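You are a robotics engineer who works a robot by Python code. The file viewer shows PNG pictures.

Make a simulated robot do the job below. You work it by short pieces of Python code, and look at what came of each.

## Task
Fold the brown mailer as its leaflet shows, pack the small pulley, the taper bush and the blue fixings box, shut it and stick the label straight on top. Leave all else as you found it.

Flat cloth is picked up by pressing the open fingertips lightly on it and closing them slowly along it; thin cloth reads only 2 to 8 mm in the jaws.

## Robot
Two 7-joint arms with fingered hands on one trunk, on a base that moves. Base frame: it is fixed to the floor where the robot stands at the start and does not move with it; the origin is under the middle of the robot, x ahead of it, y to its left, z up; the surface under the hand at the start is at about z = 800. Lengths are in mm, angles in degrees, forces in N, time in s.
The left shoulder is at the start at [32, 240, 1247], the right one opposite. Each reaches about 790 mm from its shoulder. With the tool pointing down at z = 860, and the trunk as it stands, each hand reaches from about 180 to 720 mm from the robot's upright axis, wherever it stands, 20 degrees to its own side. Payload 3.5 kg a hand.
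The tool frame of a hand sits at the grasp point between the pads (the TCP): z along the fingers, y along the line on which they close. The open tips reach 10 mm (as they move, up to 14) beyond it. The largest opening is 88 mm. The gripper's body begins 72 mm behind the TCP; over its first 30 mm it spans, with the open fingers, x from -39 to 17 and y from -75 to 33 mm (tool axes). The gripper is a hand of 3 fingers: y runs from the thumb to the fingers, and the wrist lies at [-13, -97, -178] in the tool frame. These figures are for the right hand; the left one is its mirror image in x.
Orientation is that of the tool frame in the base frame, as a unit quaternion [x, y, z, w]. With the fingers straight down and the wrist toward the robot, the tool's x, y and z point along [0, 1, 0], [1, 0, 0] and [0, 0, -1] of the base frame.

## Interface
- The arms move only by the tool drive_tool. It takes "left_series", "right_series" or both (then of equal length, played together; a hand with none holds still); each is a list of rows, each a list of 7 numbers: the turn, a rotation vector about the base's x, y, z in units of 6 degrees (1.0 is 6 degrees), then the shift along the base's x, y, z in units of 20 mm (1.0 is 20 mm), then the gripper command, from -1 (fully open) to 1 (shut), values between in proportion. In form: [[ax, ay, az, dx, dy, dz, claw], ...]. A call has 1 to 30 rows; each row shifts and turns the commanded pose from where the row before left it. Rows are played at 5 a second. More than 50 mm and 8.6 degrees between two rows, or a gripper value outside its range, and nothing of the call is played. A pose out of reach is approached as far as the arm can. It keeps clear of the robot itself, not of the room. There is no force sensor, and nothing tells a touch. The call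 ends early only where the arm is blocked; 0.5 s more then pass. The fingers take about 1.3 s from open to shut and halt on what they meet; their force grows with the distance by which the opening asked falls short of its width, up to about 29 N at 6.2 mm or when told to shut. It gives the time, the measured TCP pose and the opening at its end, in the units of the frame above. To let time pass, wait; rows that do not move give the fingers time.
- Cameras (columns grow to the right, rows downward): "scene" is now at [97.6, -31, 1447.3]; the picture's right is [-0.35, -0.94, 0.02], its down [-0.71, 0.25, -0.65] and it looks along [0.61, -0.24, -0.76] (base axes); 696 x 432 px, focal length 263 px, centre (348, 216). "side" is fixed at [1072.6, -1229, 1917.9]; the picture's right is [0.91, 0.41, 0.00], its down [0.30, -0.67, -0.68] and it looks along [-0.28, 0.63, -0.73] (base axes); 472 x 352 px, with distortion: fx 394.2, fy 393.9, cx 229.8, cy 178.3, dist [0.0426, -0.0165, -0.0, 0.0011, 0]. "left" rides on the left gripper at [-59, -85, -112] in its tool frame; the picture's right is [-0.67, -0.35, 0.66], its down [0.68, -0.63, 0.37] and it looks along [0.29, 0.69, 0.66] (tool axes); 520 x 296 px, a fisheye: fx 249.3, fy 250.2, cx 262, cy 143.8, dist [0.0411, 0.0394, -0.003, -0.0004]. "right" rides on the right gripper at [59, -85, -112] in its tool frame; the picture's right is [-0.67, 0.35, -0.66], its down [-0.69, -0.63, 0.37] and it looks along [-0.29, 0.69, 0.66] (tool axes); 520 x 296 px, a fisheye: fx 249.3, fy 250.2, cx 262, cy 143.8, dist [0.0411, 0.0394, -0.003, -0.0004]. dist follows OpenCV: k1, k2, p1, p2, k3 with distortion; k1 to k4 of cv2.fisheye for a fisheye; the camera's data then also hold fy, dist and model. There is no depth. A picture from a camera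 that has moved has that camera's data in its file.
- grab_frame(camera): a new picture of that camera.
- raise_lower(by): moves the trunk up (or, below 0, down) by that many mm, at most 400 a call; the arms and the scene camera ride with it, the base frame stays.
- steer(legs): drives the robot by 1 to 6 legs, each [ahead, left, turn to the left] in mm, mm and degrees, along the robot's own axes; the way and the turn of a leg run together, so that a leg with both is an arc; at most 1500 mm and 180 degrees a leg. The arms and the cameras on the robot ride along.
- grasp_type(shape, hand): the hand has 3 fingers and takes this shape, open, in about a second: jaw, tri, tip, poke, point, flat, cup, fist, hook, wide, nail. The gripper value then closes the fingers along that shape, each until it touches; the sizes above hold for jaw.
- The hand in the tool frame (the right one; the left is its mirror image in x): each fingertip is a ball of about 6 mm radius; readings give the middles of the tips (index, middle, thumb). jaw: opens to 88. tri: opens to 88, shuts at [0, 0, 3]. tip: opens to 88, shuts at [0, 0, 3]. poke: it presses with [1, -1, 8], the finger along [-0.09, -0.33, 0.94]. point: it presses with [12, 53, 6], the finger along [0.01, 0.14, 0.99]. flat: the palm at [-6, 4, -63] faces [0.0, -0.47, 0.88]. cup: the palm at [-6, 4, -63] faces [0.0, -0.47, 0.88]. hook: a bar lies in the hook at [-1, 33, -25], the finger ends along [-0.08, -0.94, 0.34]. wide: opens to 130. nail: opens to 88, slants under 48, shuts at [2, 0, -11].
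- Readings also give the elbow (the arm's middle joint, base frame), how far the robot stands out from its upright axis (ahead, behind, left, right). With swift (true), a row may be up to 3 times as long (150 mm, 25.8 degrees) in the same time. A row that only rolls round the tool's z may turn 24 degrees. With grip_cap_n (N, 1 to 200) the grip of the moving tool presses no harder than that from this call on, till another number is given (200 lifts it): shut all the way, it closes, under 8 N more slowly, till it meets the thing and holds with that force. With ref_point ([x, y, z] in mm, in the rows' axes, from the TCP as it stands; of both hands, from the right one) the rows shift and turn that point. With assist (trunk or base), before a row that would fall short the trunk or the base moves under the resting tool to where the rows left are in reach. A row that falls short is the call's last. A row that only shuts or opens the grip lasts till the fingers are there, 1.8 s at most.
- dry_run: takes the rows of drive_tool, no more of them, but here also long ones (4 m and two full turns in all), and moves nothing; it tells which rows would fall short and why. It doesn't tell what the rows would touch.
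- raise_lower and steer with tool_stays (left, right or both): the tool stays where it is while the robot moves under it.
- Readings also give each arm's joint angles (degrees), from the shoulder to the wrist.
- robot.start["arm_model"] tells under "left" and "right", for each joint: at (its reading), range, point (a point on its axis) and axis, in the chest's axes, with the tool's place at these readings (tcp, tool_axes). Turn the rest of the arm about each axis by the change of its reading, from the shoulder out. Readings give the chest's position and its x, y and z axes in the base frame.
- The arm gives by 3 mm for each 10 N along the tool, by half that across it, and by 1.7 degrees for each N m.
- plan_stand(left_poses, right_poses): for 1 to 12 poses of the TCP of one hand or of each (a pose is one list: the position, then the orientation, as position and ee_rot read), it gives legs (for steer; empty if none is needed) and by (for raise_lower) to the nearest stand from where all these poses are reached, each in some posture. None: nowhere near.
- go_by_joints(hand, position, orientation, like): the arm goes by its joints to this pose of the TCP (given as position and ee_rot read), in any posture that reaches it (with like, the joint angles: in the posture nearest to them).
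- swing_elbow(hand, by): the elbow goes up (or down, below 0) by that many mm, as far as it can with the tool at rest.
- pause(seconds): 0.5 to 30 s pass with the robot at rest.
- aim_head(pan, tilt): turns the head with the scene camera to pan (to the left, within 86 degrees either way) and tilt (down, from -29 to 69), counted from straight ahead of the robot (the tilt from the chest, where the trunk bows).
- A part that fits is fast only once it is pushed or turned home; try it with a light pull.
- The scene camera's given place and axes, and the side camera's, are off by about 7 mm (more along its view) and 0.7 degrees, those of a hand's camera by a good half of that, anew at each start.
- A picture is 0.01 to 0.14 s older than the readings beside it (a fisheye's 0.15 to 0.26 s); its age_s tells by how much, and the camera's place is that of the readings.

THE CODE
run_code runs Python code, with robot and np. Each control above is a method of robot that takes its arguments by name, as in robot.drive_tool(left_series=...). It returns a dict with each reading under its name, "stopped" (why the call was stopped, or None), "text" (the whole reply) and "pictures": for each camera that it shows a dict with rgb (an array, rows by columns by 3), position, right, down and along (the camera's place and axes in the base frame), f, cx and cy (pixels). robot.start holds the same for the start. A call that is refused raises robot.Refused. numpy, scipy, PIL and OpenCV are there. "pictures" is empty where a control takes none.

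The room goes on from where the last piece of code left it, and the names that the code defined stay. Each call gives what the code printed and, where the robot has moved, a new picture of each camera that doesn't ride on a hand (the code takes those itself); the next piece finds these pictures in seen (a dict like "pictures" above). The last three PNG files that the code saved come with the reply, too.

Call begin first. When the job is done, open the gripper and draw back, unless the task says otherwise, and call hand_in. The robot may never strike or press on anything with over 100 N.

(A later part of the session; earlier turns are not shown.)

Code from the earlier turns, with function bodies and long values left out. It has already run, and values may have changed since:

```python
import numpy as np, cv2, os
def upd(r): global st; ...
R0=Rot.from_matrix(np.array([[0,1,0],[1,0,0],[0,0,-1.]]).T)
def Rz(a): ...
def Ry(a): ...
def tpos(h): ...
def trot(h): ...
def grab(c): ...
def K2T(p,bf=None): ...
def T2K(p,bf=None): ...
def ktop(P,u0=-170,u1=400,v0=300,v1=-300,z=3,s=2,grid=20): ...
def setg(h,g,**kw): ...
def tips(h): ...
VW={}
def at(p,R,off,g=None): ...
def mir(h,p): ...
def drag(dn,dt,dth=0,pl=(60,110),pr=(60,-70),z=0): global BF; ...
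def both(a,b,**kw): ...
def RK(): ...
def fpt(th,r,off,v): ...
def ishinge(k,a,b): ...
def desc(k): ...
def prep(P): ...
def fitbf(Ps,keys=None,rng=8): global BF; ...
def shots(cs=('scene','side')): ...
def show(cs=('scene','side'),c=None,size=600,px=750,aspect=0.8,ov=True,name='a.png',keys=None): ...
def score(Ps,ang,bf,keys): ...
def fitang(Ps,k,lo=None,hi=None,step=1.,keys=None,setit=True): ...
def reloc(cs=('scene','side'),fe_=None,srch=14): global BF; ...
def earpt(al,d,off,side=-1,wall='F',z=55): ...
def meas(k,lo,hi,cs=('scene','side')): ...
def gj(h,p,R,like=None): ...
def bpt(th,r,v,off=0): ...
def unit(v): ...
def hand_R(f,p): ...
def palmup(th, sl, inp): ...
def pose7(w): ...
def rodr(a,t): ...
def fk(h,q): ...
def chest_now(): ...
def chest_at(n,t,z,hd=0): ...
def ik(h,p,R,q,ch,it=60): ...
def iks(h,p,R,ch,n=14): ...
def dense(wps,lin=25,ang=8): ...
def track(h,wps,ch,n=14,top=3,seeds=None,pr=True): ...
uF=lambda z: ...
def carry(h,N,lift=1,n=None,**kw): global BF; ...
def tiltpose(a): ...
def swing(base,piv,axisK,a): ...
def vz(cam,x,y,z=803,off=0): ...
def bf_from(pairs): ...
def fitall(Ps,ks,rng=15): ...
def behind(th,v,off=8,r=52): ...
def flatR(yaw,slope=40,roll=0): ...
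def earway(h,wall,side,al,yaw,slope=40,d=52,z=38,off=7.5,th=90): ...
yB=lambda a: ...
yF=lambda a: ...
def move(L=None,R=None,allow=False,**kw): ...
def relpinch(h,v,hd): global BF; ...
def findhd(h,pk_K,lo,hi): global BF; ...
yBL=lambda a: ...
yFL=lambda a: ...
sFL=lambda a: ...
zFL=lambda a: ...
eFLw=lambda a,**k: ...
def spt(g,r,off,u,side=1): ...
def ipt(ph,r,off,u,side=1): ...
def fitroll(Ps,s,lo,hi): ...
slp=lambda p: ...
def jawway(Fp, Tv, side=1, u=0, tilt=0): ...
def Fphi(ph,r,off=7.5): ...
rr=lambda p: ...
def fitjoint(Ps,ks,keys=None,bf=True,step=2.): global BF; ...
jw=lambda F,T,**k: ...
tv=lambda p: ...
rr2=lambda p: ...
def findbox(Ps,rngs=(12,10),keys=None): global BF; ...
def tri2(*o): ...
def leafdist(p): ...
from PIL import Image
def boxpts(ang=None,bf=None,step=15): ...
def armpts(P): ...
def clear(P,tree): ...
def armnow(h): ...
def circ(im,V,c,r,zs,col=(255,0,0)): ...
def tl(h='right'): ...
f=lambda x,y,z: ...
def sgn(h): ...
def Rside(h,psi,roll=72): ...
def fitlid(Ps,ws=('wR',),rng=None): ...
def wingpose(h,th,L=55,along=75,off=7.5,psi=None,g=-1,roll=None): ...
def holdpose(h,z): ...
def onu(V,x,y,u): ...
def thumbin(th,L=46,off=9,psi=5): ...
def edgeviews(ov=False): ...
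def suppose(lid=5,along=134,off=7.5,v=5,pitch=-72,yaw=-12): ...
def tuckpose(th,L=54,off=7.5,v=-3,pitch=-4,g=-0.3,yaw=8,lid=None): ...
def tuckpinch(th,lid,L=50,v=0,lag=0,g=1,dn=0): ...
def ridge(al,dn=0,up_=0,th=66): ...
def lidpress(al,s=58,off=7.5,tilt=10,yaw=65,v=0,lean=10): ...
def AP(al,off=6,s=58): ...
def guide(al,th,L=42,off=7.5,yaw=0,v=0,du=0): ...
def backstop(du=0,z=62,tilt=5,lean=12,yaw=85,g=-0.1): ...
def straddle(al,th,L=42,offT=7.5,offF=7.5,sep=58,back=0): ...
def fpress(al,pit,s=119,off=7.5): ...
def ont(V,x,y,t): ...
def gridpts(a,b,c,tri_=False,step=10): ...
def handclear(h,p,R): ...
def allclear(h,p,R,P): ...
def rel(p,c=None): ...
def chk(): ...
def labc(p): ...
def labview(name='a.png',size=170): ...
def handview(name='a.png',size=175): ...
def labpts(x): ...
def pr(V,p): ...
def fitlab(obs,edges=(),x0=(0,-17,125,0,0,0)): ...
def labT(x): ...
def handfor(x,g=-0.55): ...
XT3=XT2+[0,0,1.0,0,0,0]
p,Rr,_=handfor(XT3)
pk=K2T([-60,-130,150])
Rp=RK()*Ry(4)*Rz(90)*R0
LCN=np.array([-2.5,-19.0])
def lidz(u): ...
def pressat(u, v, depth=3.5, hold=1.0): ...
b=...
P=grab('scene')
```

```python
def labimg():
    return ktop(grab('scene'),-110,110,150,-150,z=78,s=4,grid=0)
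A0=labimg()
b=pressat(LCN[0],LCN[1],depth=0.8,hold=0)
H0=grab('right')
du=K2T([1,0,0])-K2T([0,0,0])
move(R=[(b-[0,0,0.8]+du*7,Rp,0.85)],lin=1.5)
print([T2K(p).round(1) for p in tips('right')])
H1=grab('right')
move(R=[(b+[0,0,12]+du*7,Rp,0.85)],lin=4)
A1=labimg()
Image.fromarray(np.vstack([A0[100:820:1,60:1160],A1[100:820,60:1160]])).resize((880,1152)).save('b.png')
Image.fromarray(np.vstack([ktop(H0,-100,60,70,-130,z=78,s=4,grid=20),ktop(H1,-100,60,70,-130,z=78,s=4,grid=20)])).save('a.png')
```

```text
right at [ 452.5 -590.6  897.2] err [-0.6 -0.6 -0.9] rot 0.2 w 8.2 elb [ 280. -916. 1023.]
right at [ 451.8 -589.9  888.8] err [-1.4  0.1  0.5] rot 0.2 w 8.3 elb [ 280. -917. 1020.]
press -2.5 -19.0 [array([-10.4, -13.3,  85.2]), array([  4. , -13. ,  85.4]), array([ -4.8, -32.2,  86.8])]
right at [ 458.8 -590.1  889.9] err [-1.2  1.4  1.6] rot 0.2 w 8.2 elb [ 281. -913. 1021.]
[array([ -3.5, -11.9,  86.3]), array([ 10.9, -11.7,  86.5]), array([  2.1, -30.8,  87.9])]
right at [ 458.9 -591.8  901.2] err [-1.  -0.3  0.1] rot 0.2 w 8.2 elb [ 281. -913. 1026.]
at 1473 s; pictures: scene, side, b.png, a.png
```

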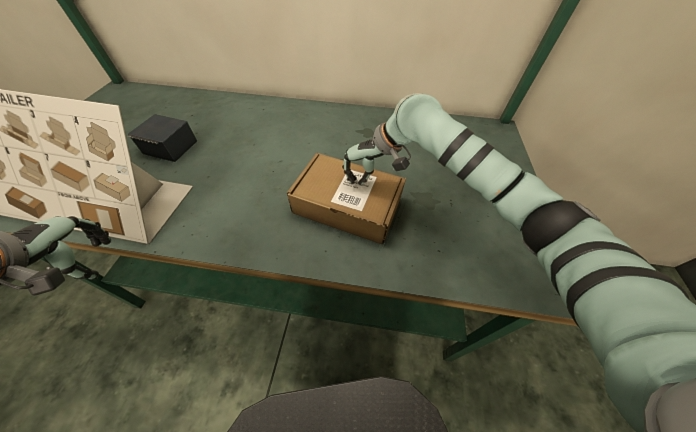

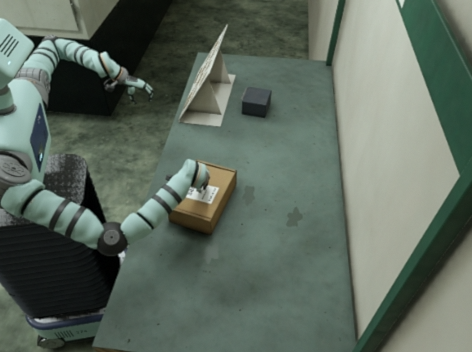

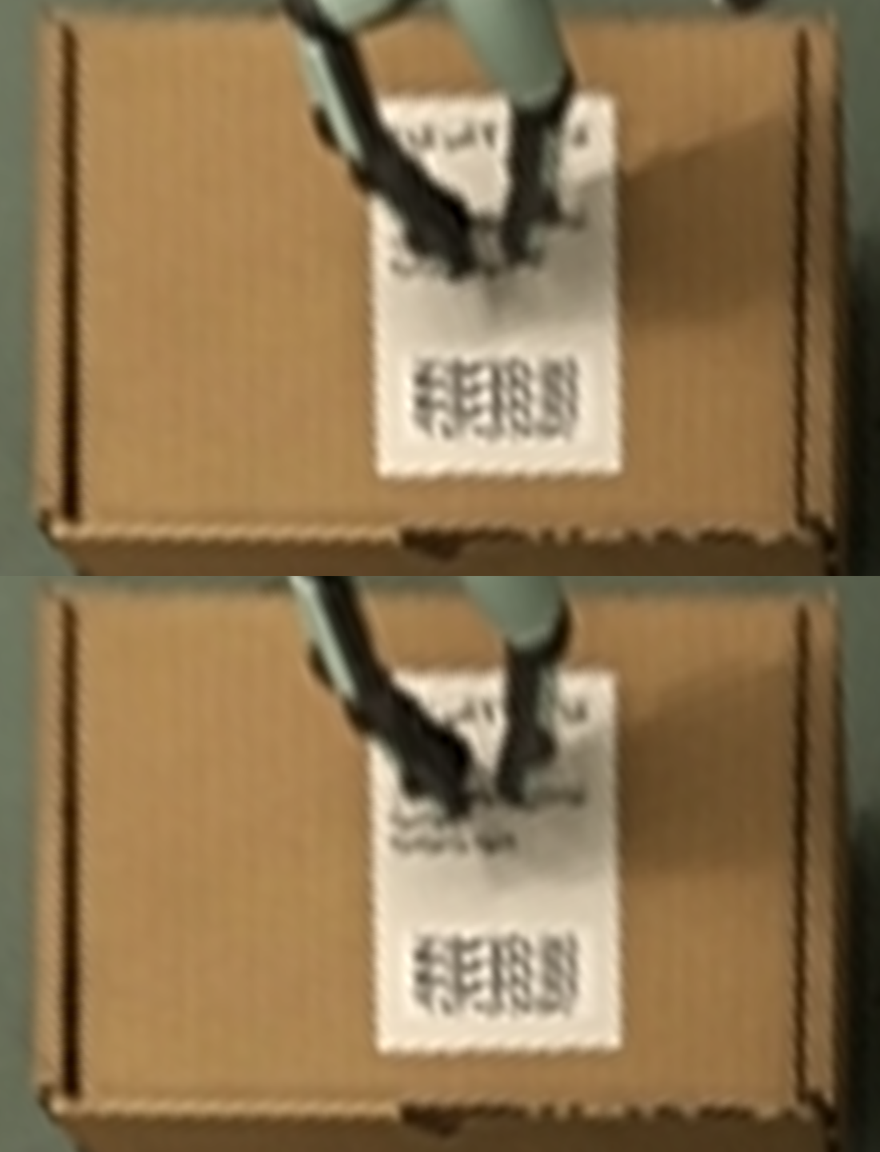

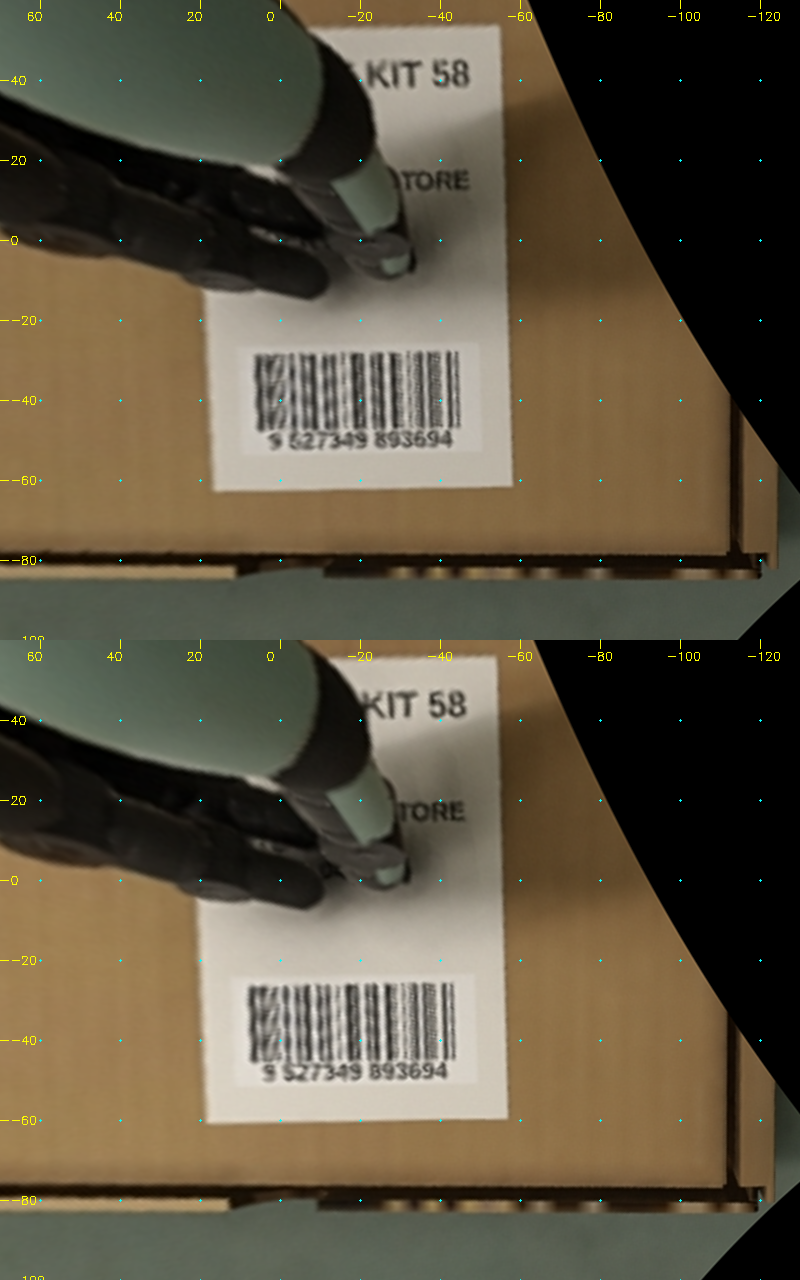

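```python
b=pressat(LCN[0]-10,LCN[1],depth=2.0,hold=0)
H0=grab('right')
move(R=[(b-[0,0,2.0]+du*9,Rp,0.85)],lin=1.5)
print([T2K(p).round(1) for p in tips('right')])
robot.pause(seconds=0.5)
H1=grab('right')
move(R=[(b+[0,0,12]+du*9,Rp,0.85)],lin=4)
A1=labimg()
Image.fromarray(np.vstack([A0[100:820:1,60:1160],A1[100:820,60:1160]])).resize((880,1152)).save('b.png')
Image.fromarray(np.vstack([ktop(H0,-100,60,70,-130,z=78,s=4,grid=20),ktop(H1,-100,60,70,-130,z=78,s=4,grid=20)])).save('a.png')
```

```text
right at [ 442.4 -587.4  895.7] err [-0.9  0.1 -1.5] rot 0.4 w 8.2 elb [ 278. -919. 1023.]
right at [ 442.8 -586.   888.4] err [-0.5  1.5  2.2] rot 0.4 w 8.1 elb [ 278. -918. 1022.]
press -12.5 -19.0 [array([-20. , -11.4,  84.8]), array([ -5.6, -11.2,  85. ]), array([-14.4, -30.3,  86.3])]
right at [ 451.8 -589.7  889.5] err [-0.3 -0.3  3.3] rot 0.5 w 8.0 elb [ 277. -915. 1023.]
[array([-10.4, -13.1,  85.9]), array([  3.4, -13.7,  85.7]), array([ -4.8, -32. ,  87.4])]
right at [ 452.9 -590.   902.3] err [ 0.8 -0.6  2.1] rot 0.3 w 7.8 elb [ 282. -918. 1029.]
at 1478 s; pictures: scene, side, b.png, a.png
```

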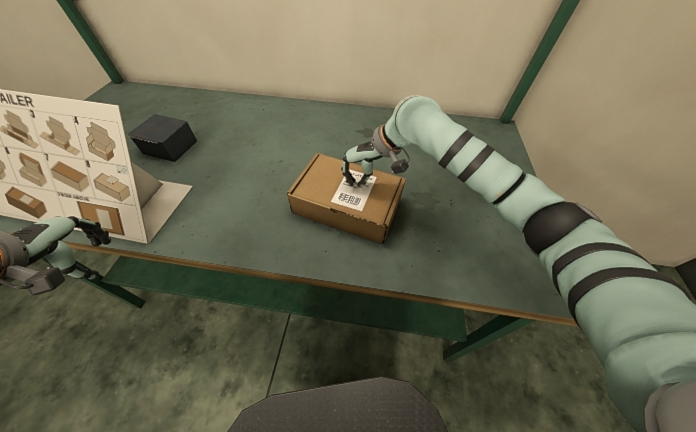

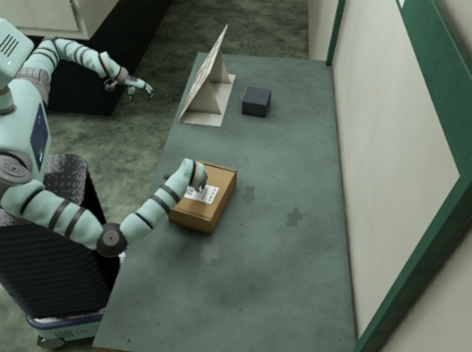

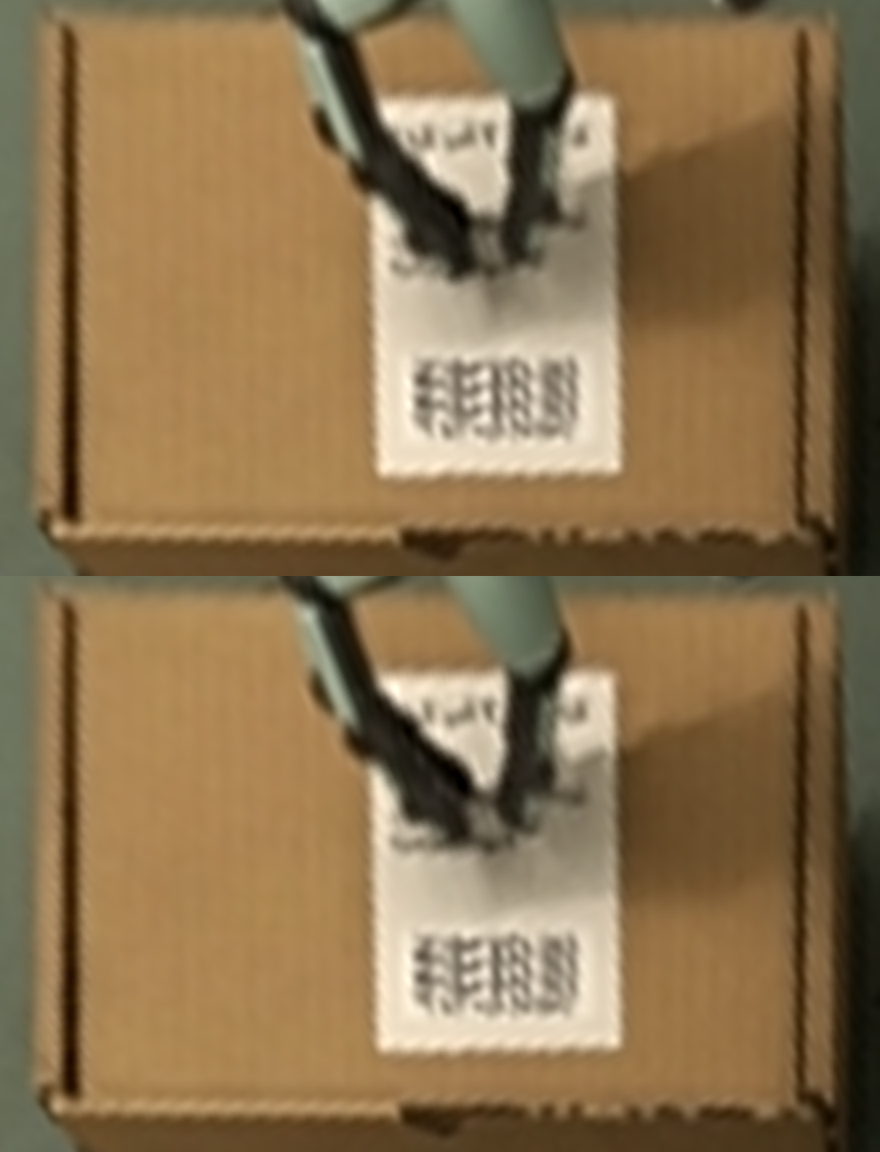

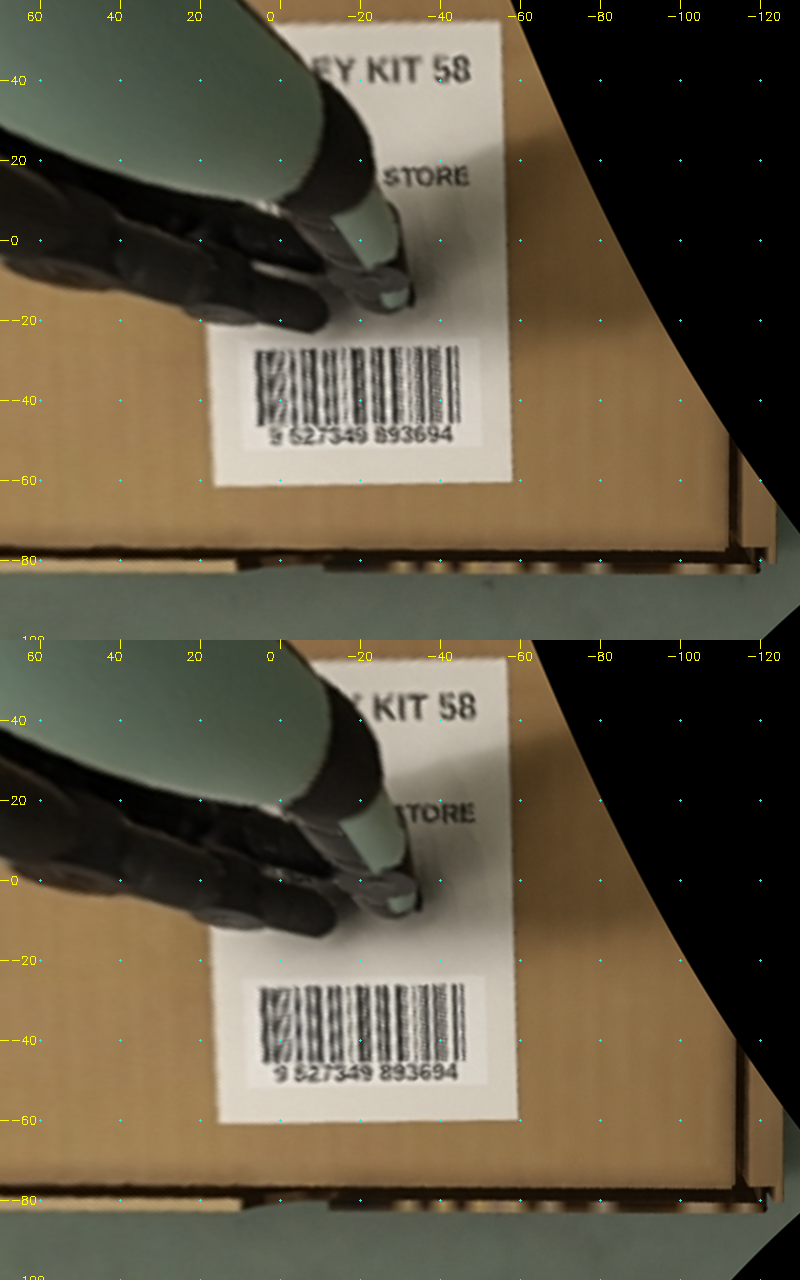

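```python
move(R=[(K2T([-5,-19,170]),Rp,0.85)],lin=20)
tgt=np.array([215,-790,1010.])
print(move(R=[(tgt,Rp,-1)],dry=True)['text'][:300])
move(R=[(tgt,Rp,-1)],lin=25)
setg('left',-1)
robot.pause(seconds=3)
S1=grab('side');S0=robot.start['pictures']['side']
Image.fromarray(np.hstack([S0['rgb'],S1['rgb']])).resize((1888,704),Image.LANCZOS).save('a.png')
P=grab('scene')
Image.fromarray(ktop(P,-150,110,170,-170,z=78,s=3,grid=0)).save('b.png')
print(tpos('left').round(),tpos('right').round())
```

```text
right at [ 451.4 -589.7  969.9] err [-1.1 -2.8 -0.1] rot 0.3 w 7.8 elb [ 294. -917. 1065.]
every row is in reach
right fingertips at the last pose, as now bent (base frame): [[423.0, -690.0, 1006.0], [438.0, -689.0, 1005.0], [429.0, -709.0, 1008.0]]
every row is in reach
right fingertips at the last pose, as now bent (base frame): [[423.0, -690.0, 1006.0], [438.0, -689.0, 1005.0], [429.0, -709.0, 1008.0]]
right at [ 216.7 -790.8 1011.7] err [ 1.7 -0.8  1.7] rot 0.3 w 83.1 elb [   98. -1149.  1220.]
[ 153. -219.  970.] [ 216. -791. 1011.]
at 1491 s; pictures: scene, side, a.png, b.png
```

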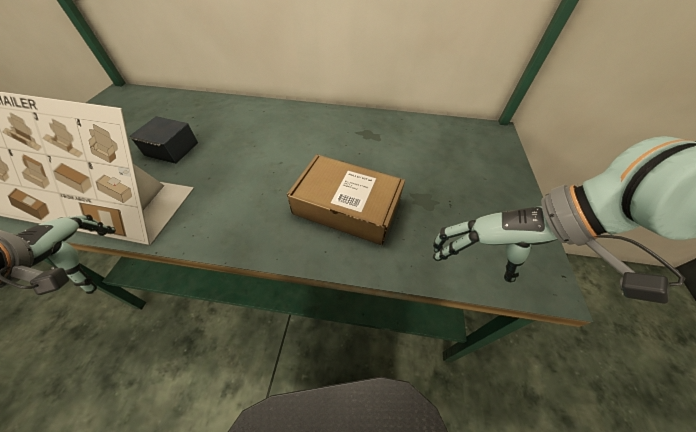

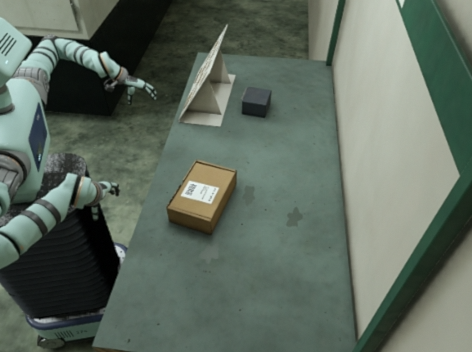

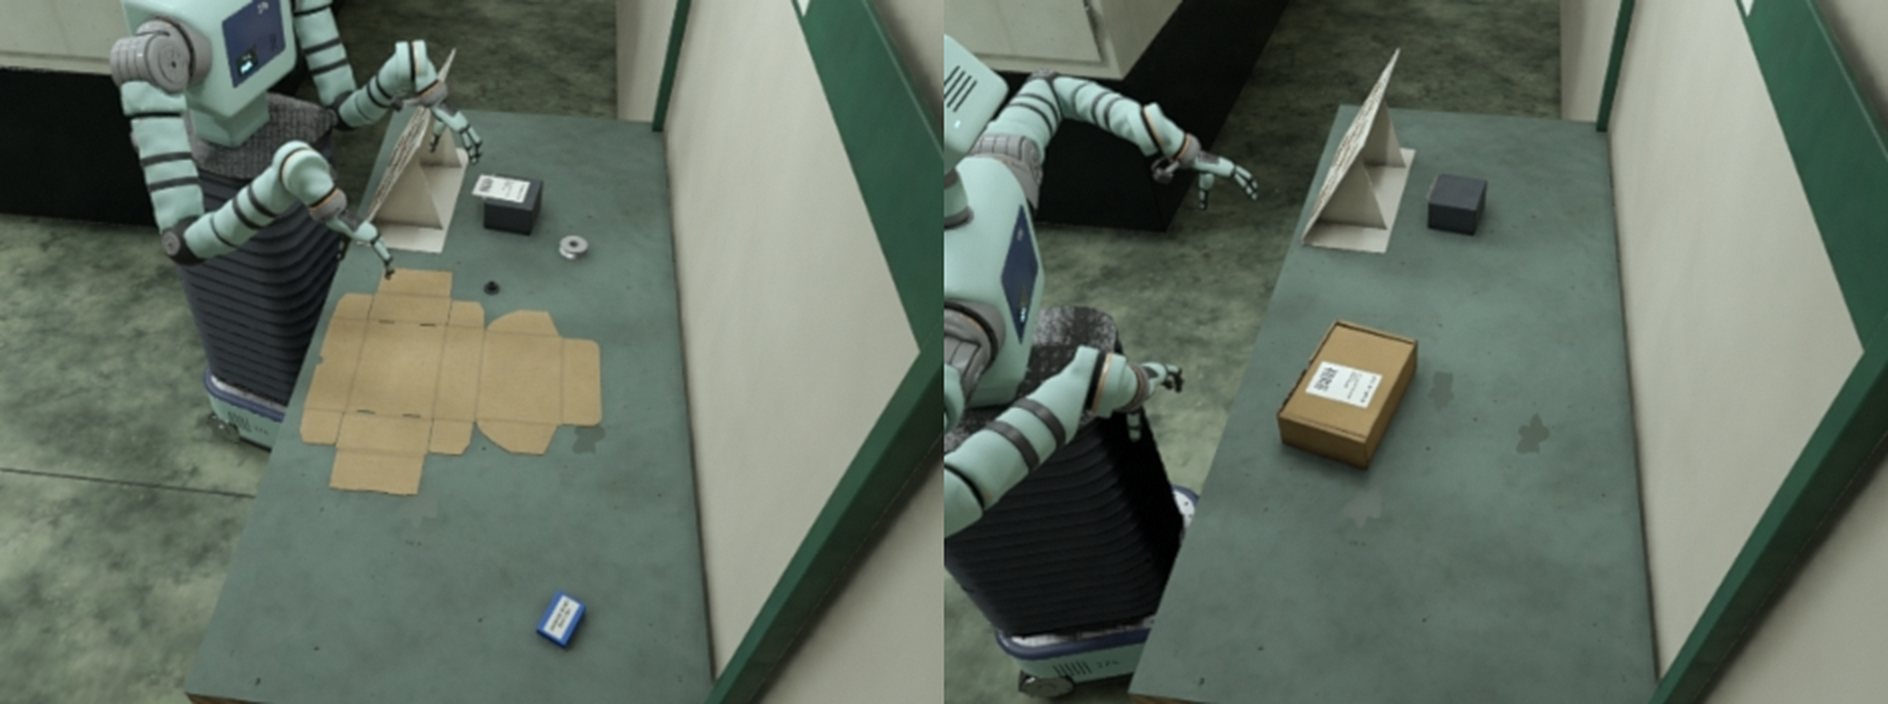

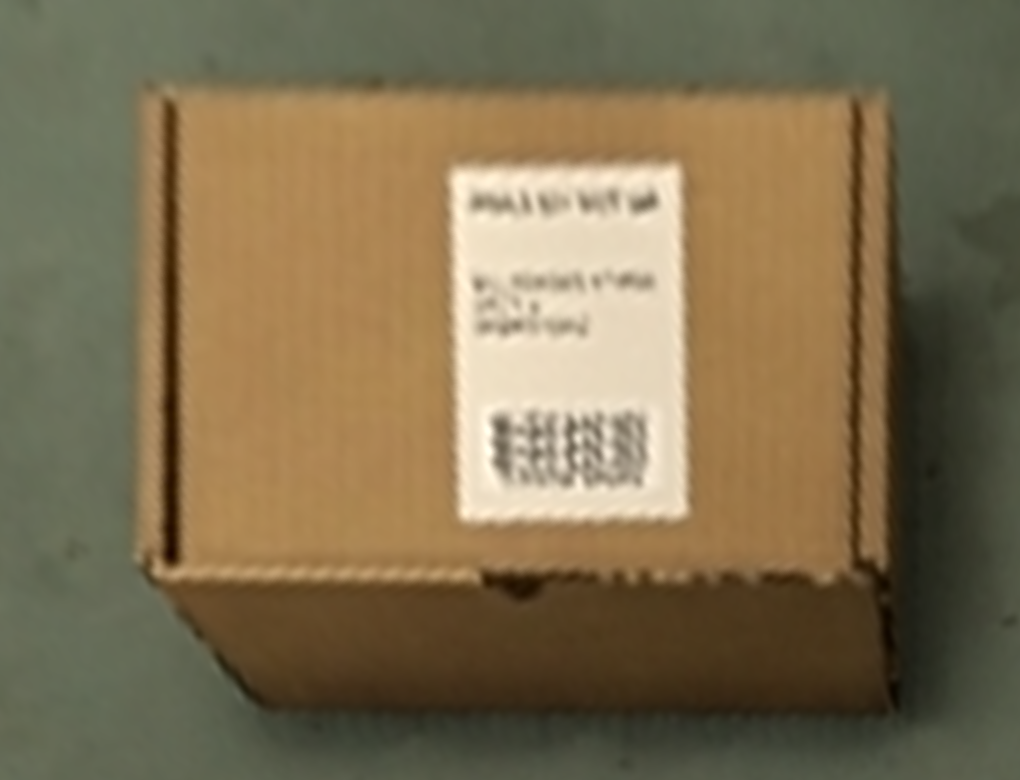

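```python
r=robot.aim_head(pan=45,tilt=35);upd(r)
P=grab('scene');L=grab('left')
Image.fromarray(P['rgb']).resize((1392,864),Image.LANCZOS).save('a.png')
Image.fromarray(L['rgb']).resize((1300,740),Image.LANCZOS).save('b.png')
r=robot.aim_head(pan=-8,tilt=45);upd(r)
```

```text
at 1494 s; pictures: scene, side, a.png, b.png
```

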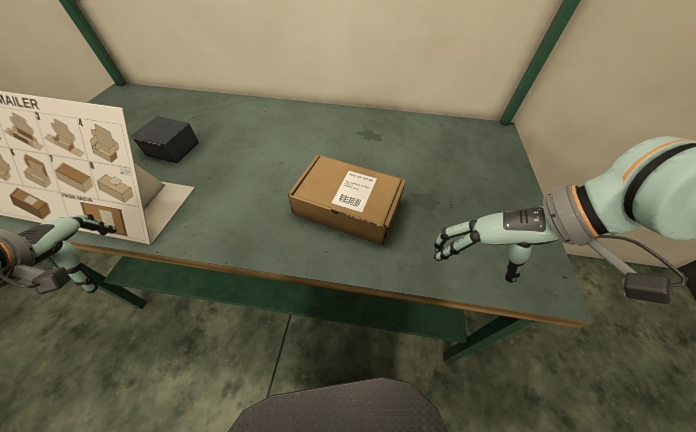

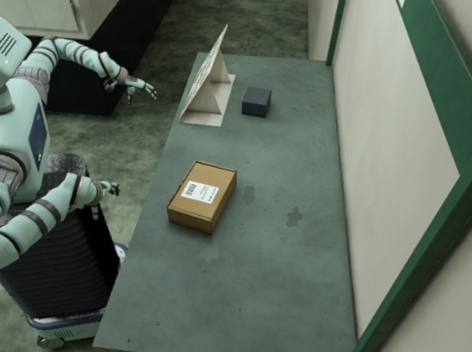

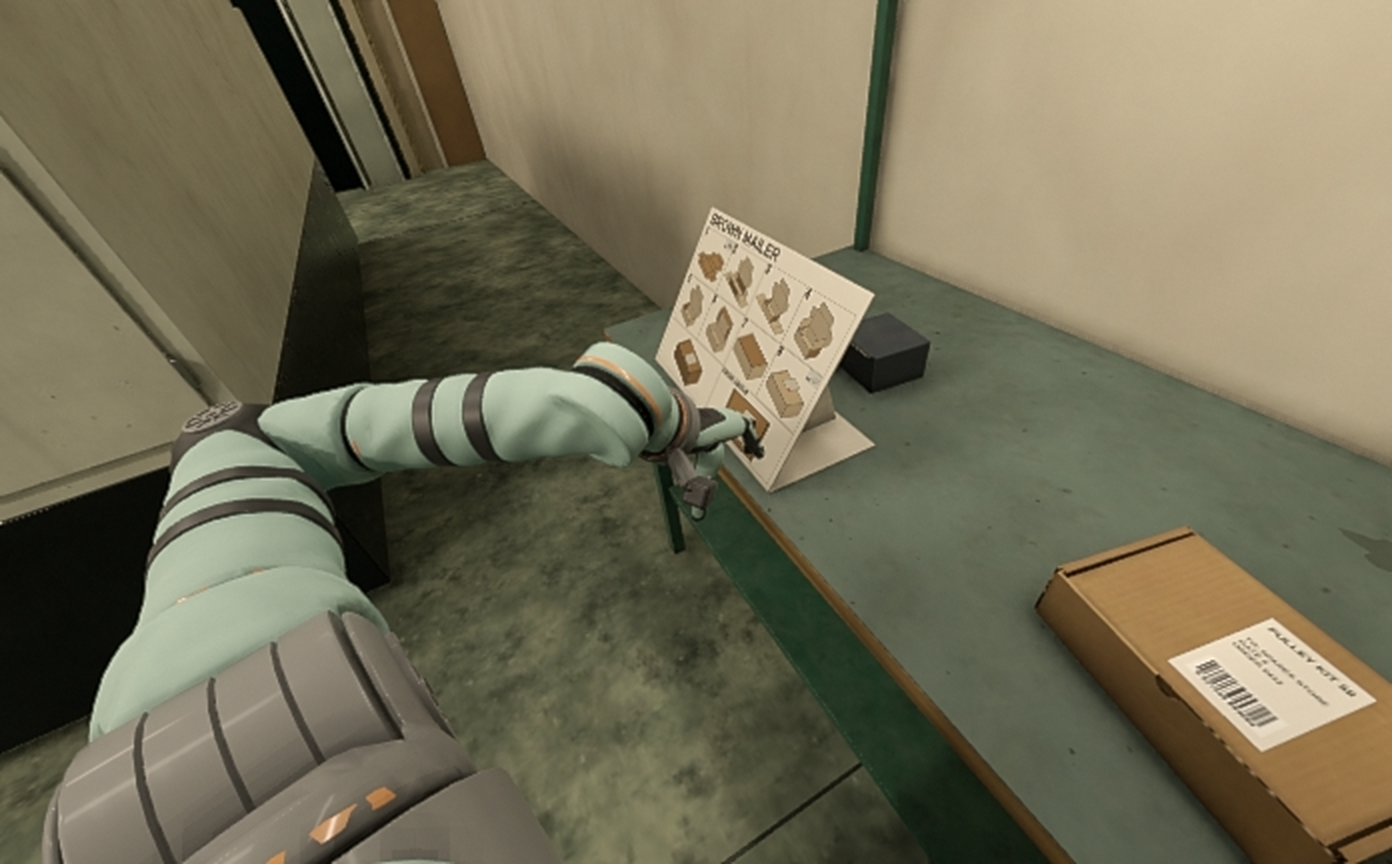

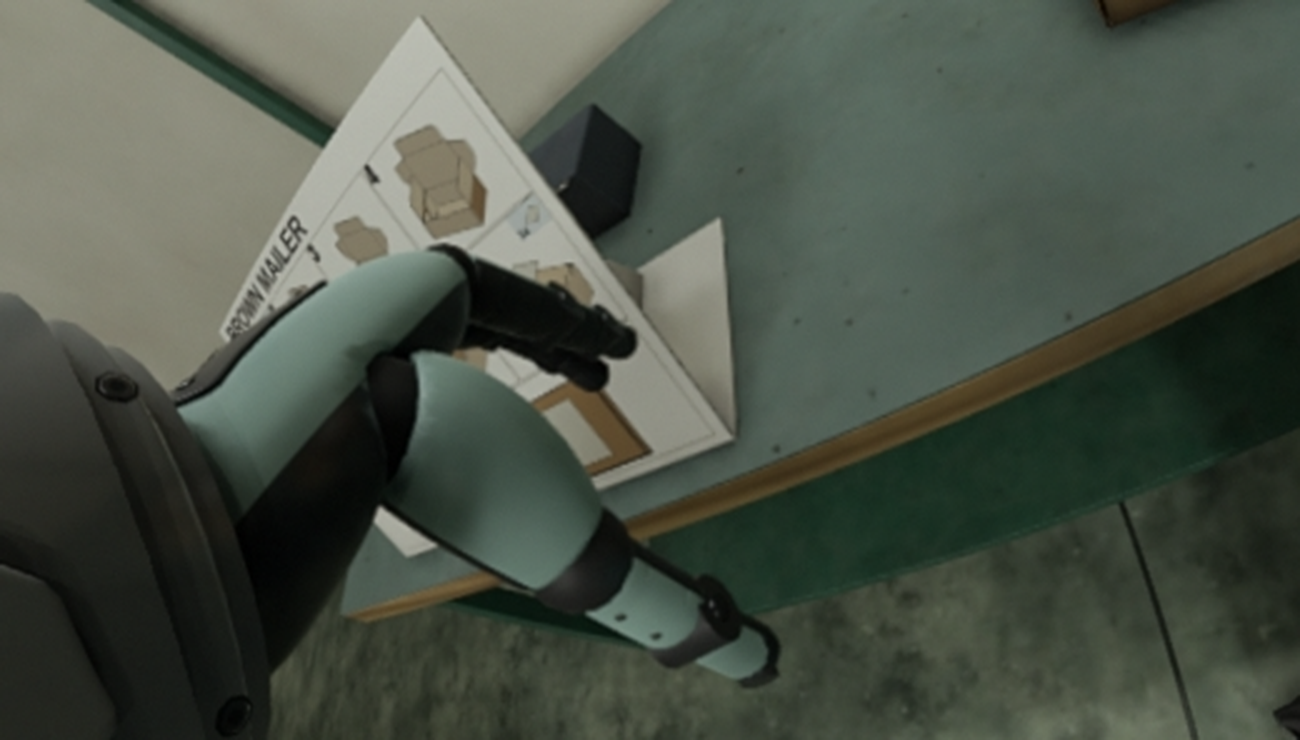

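Request:
hand_in()

```text
Handed in.
```

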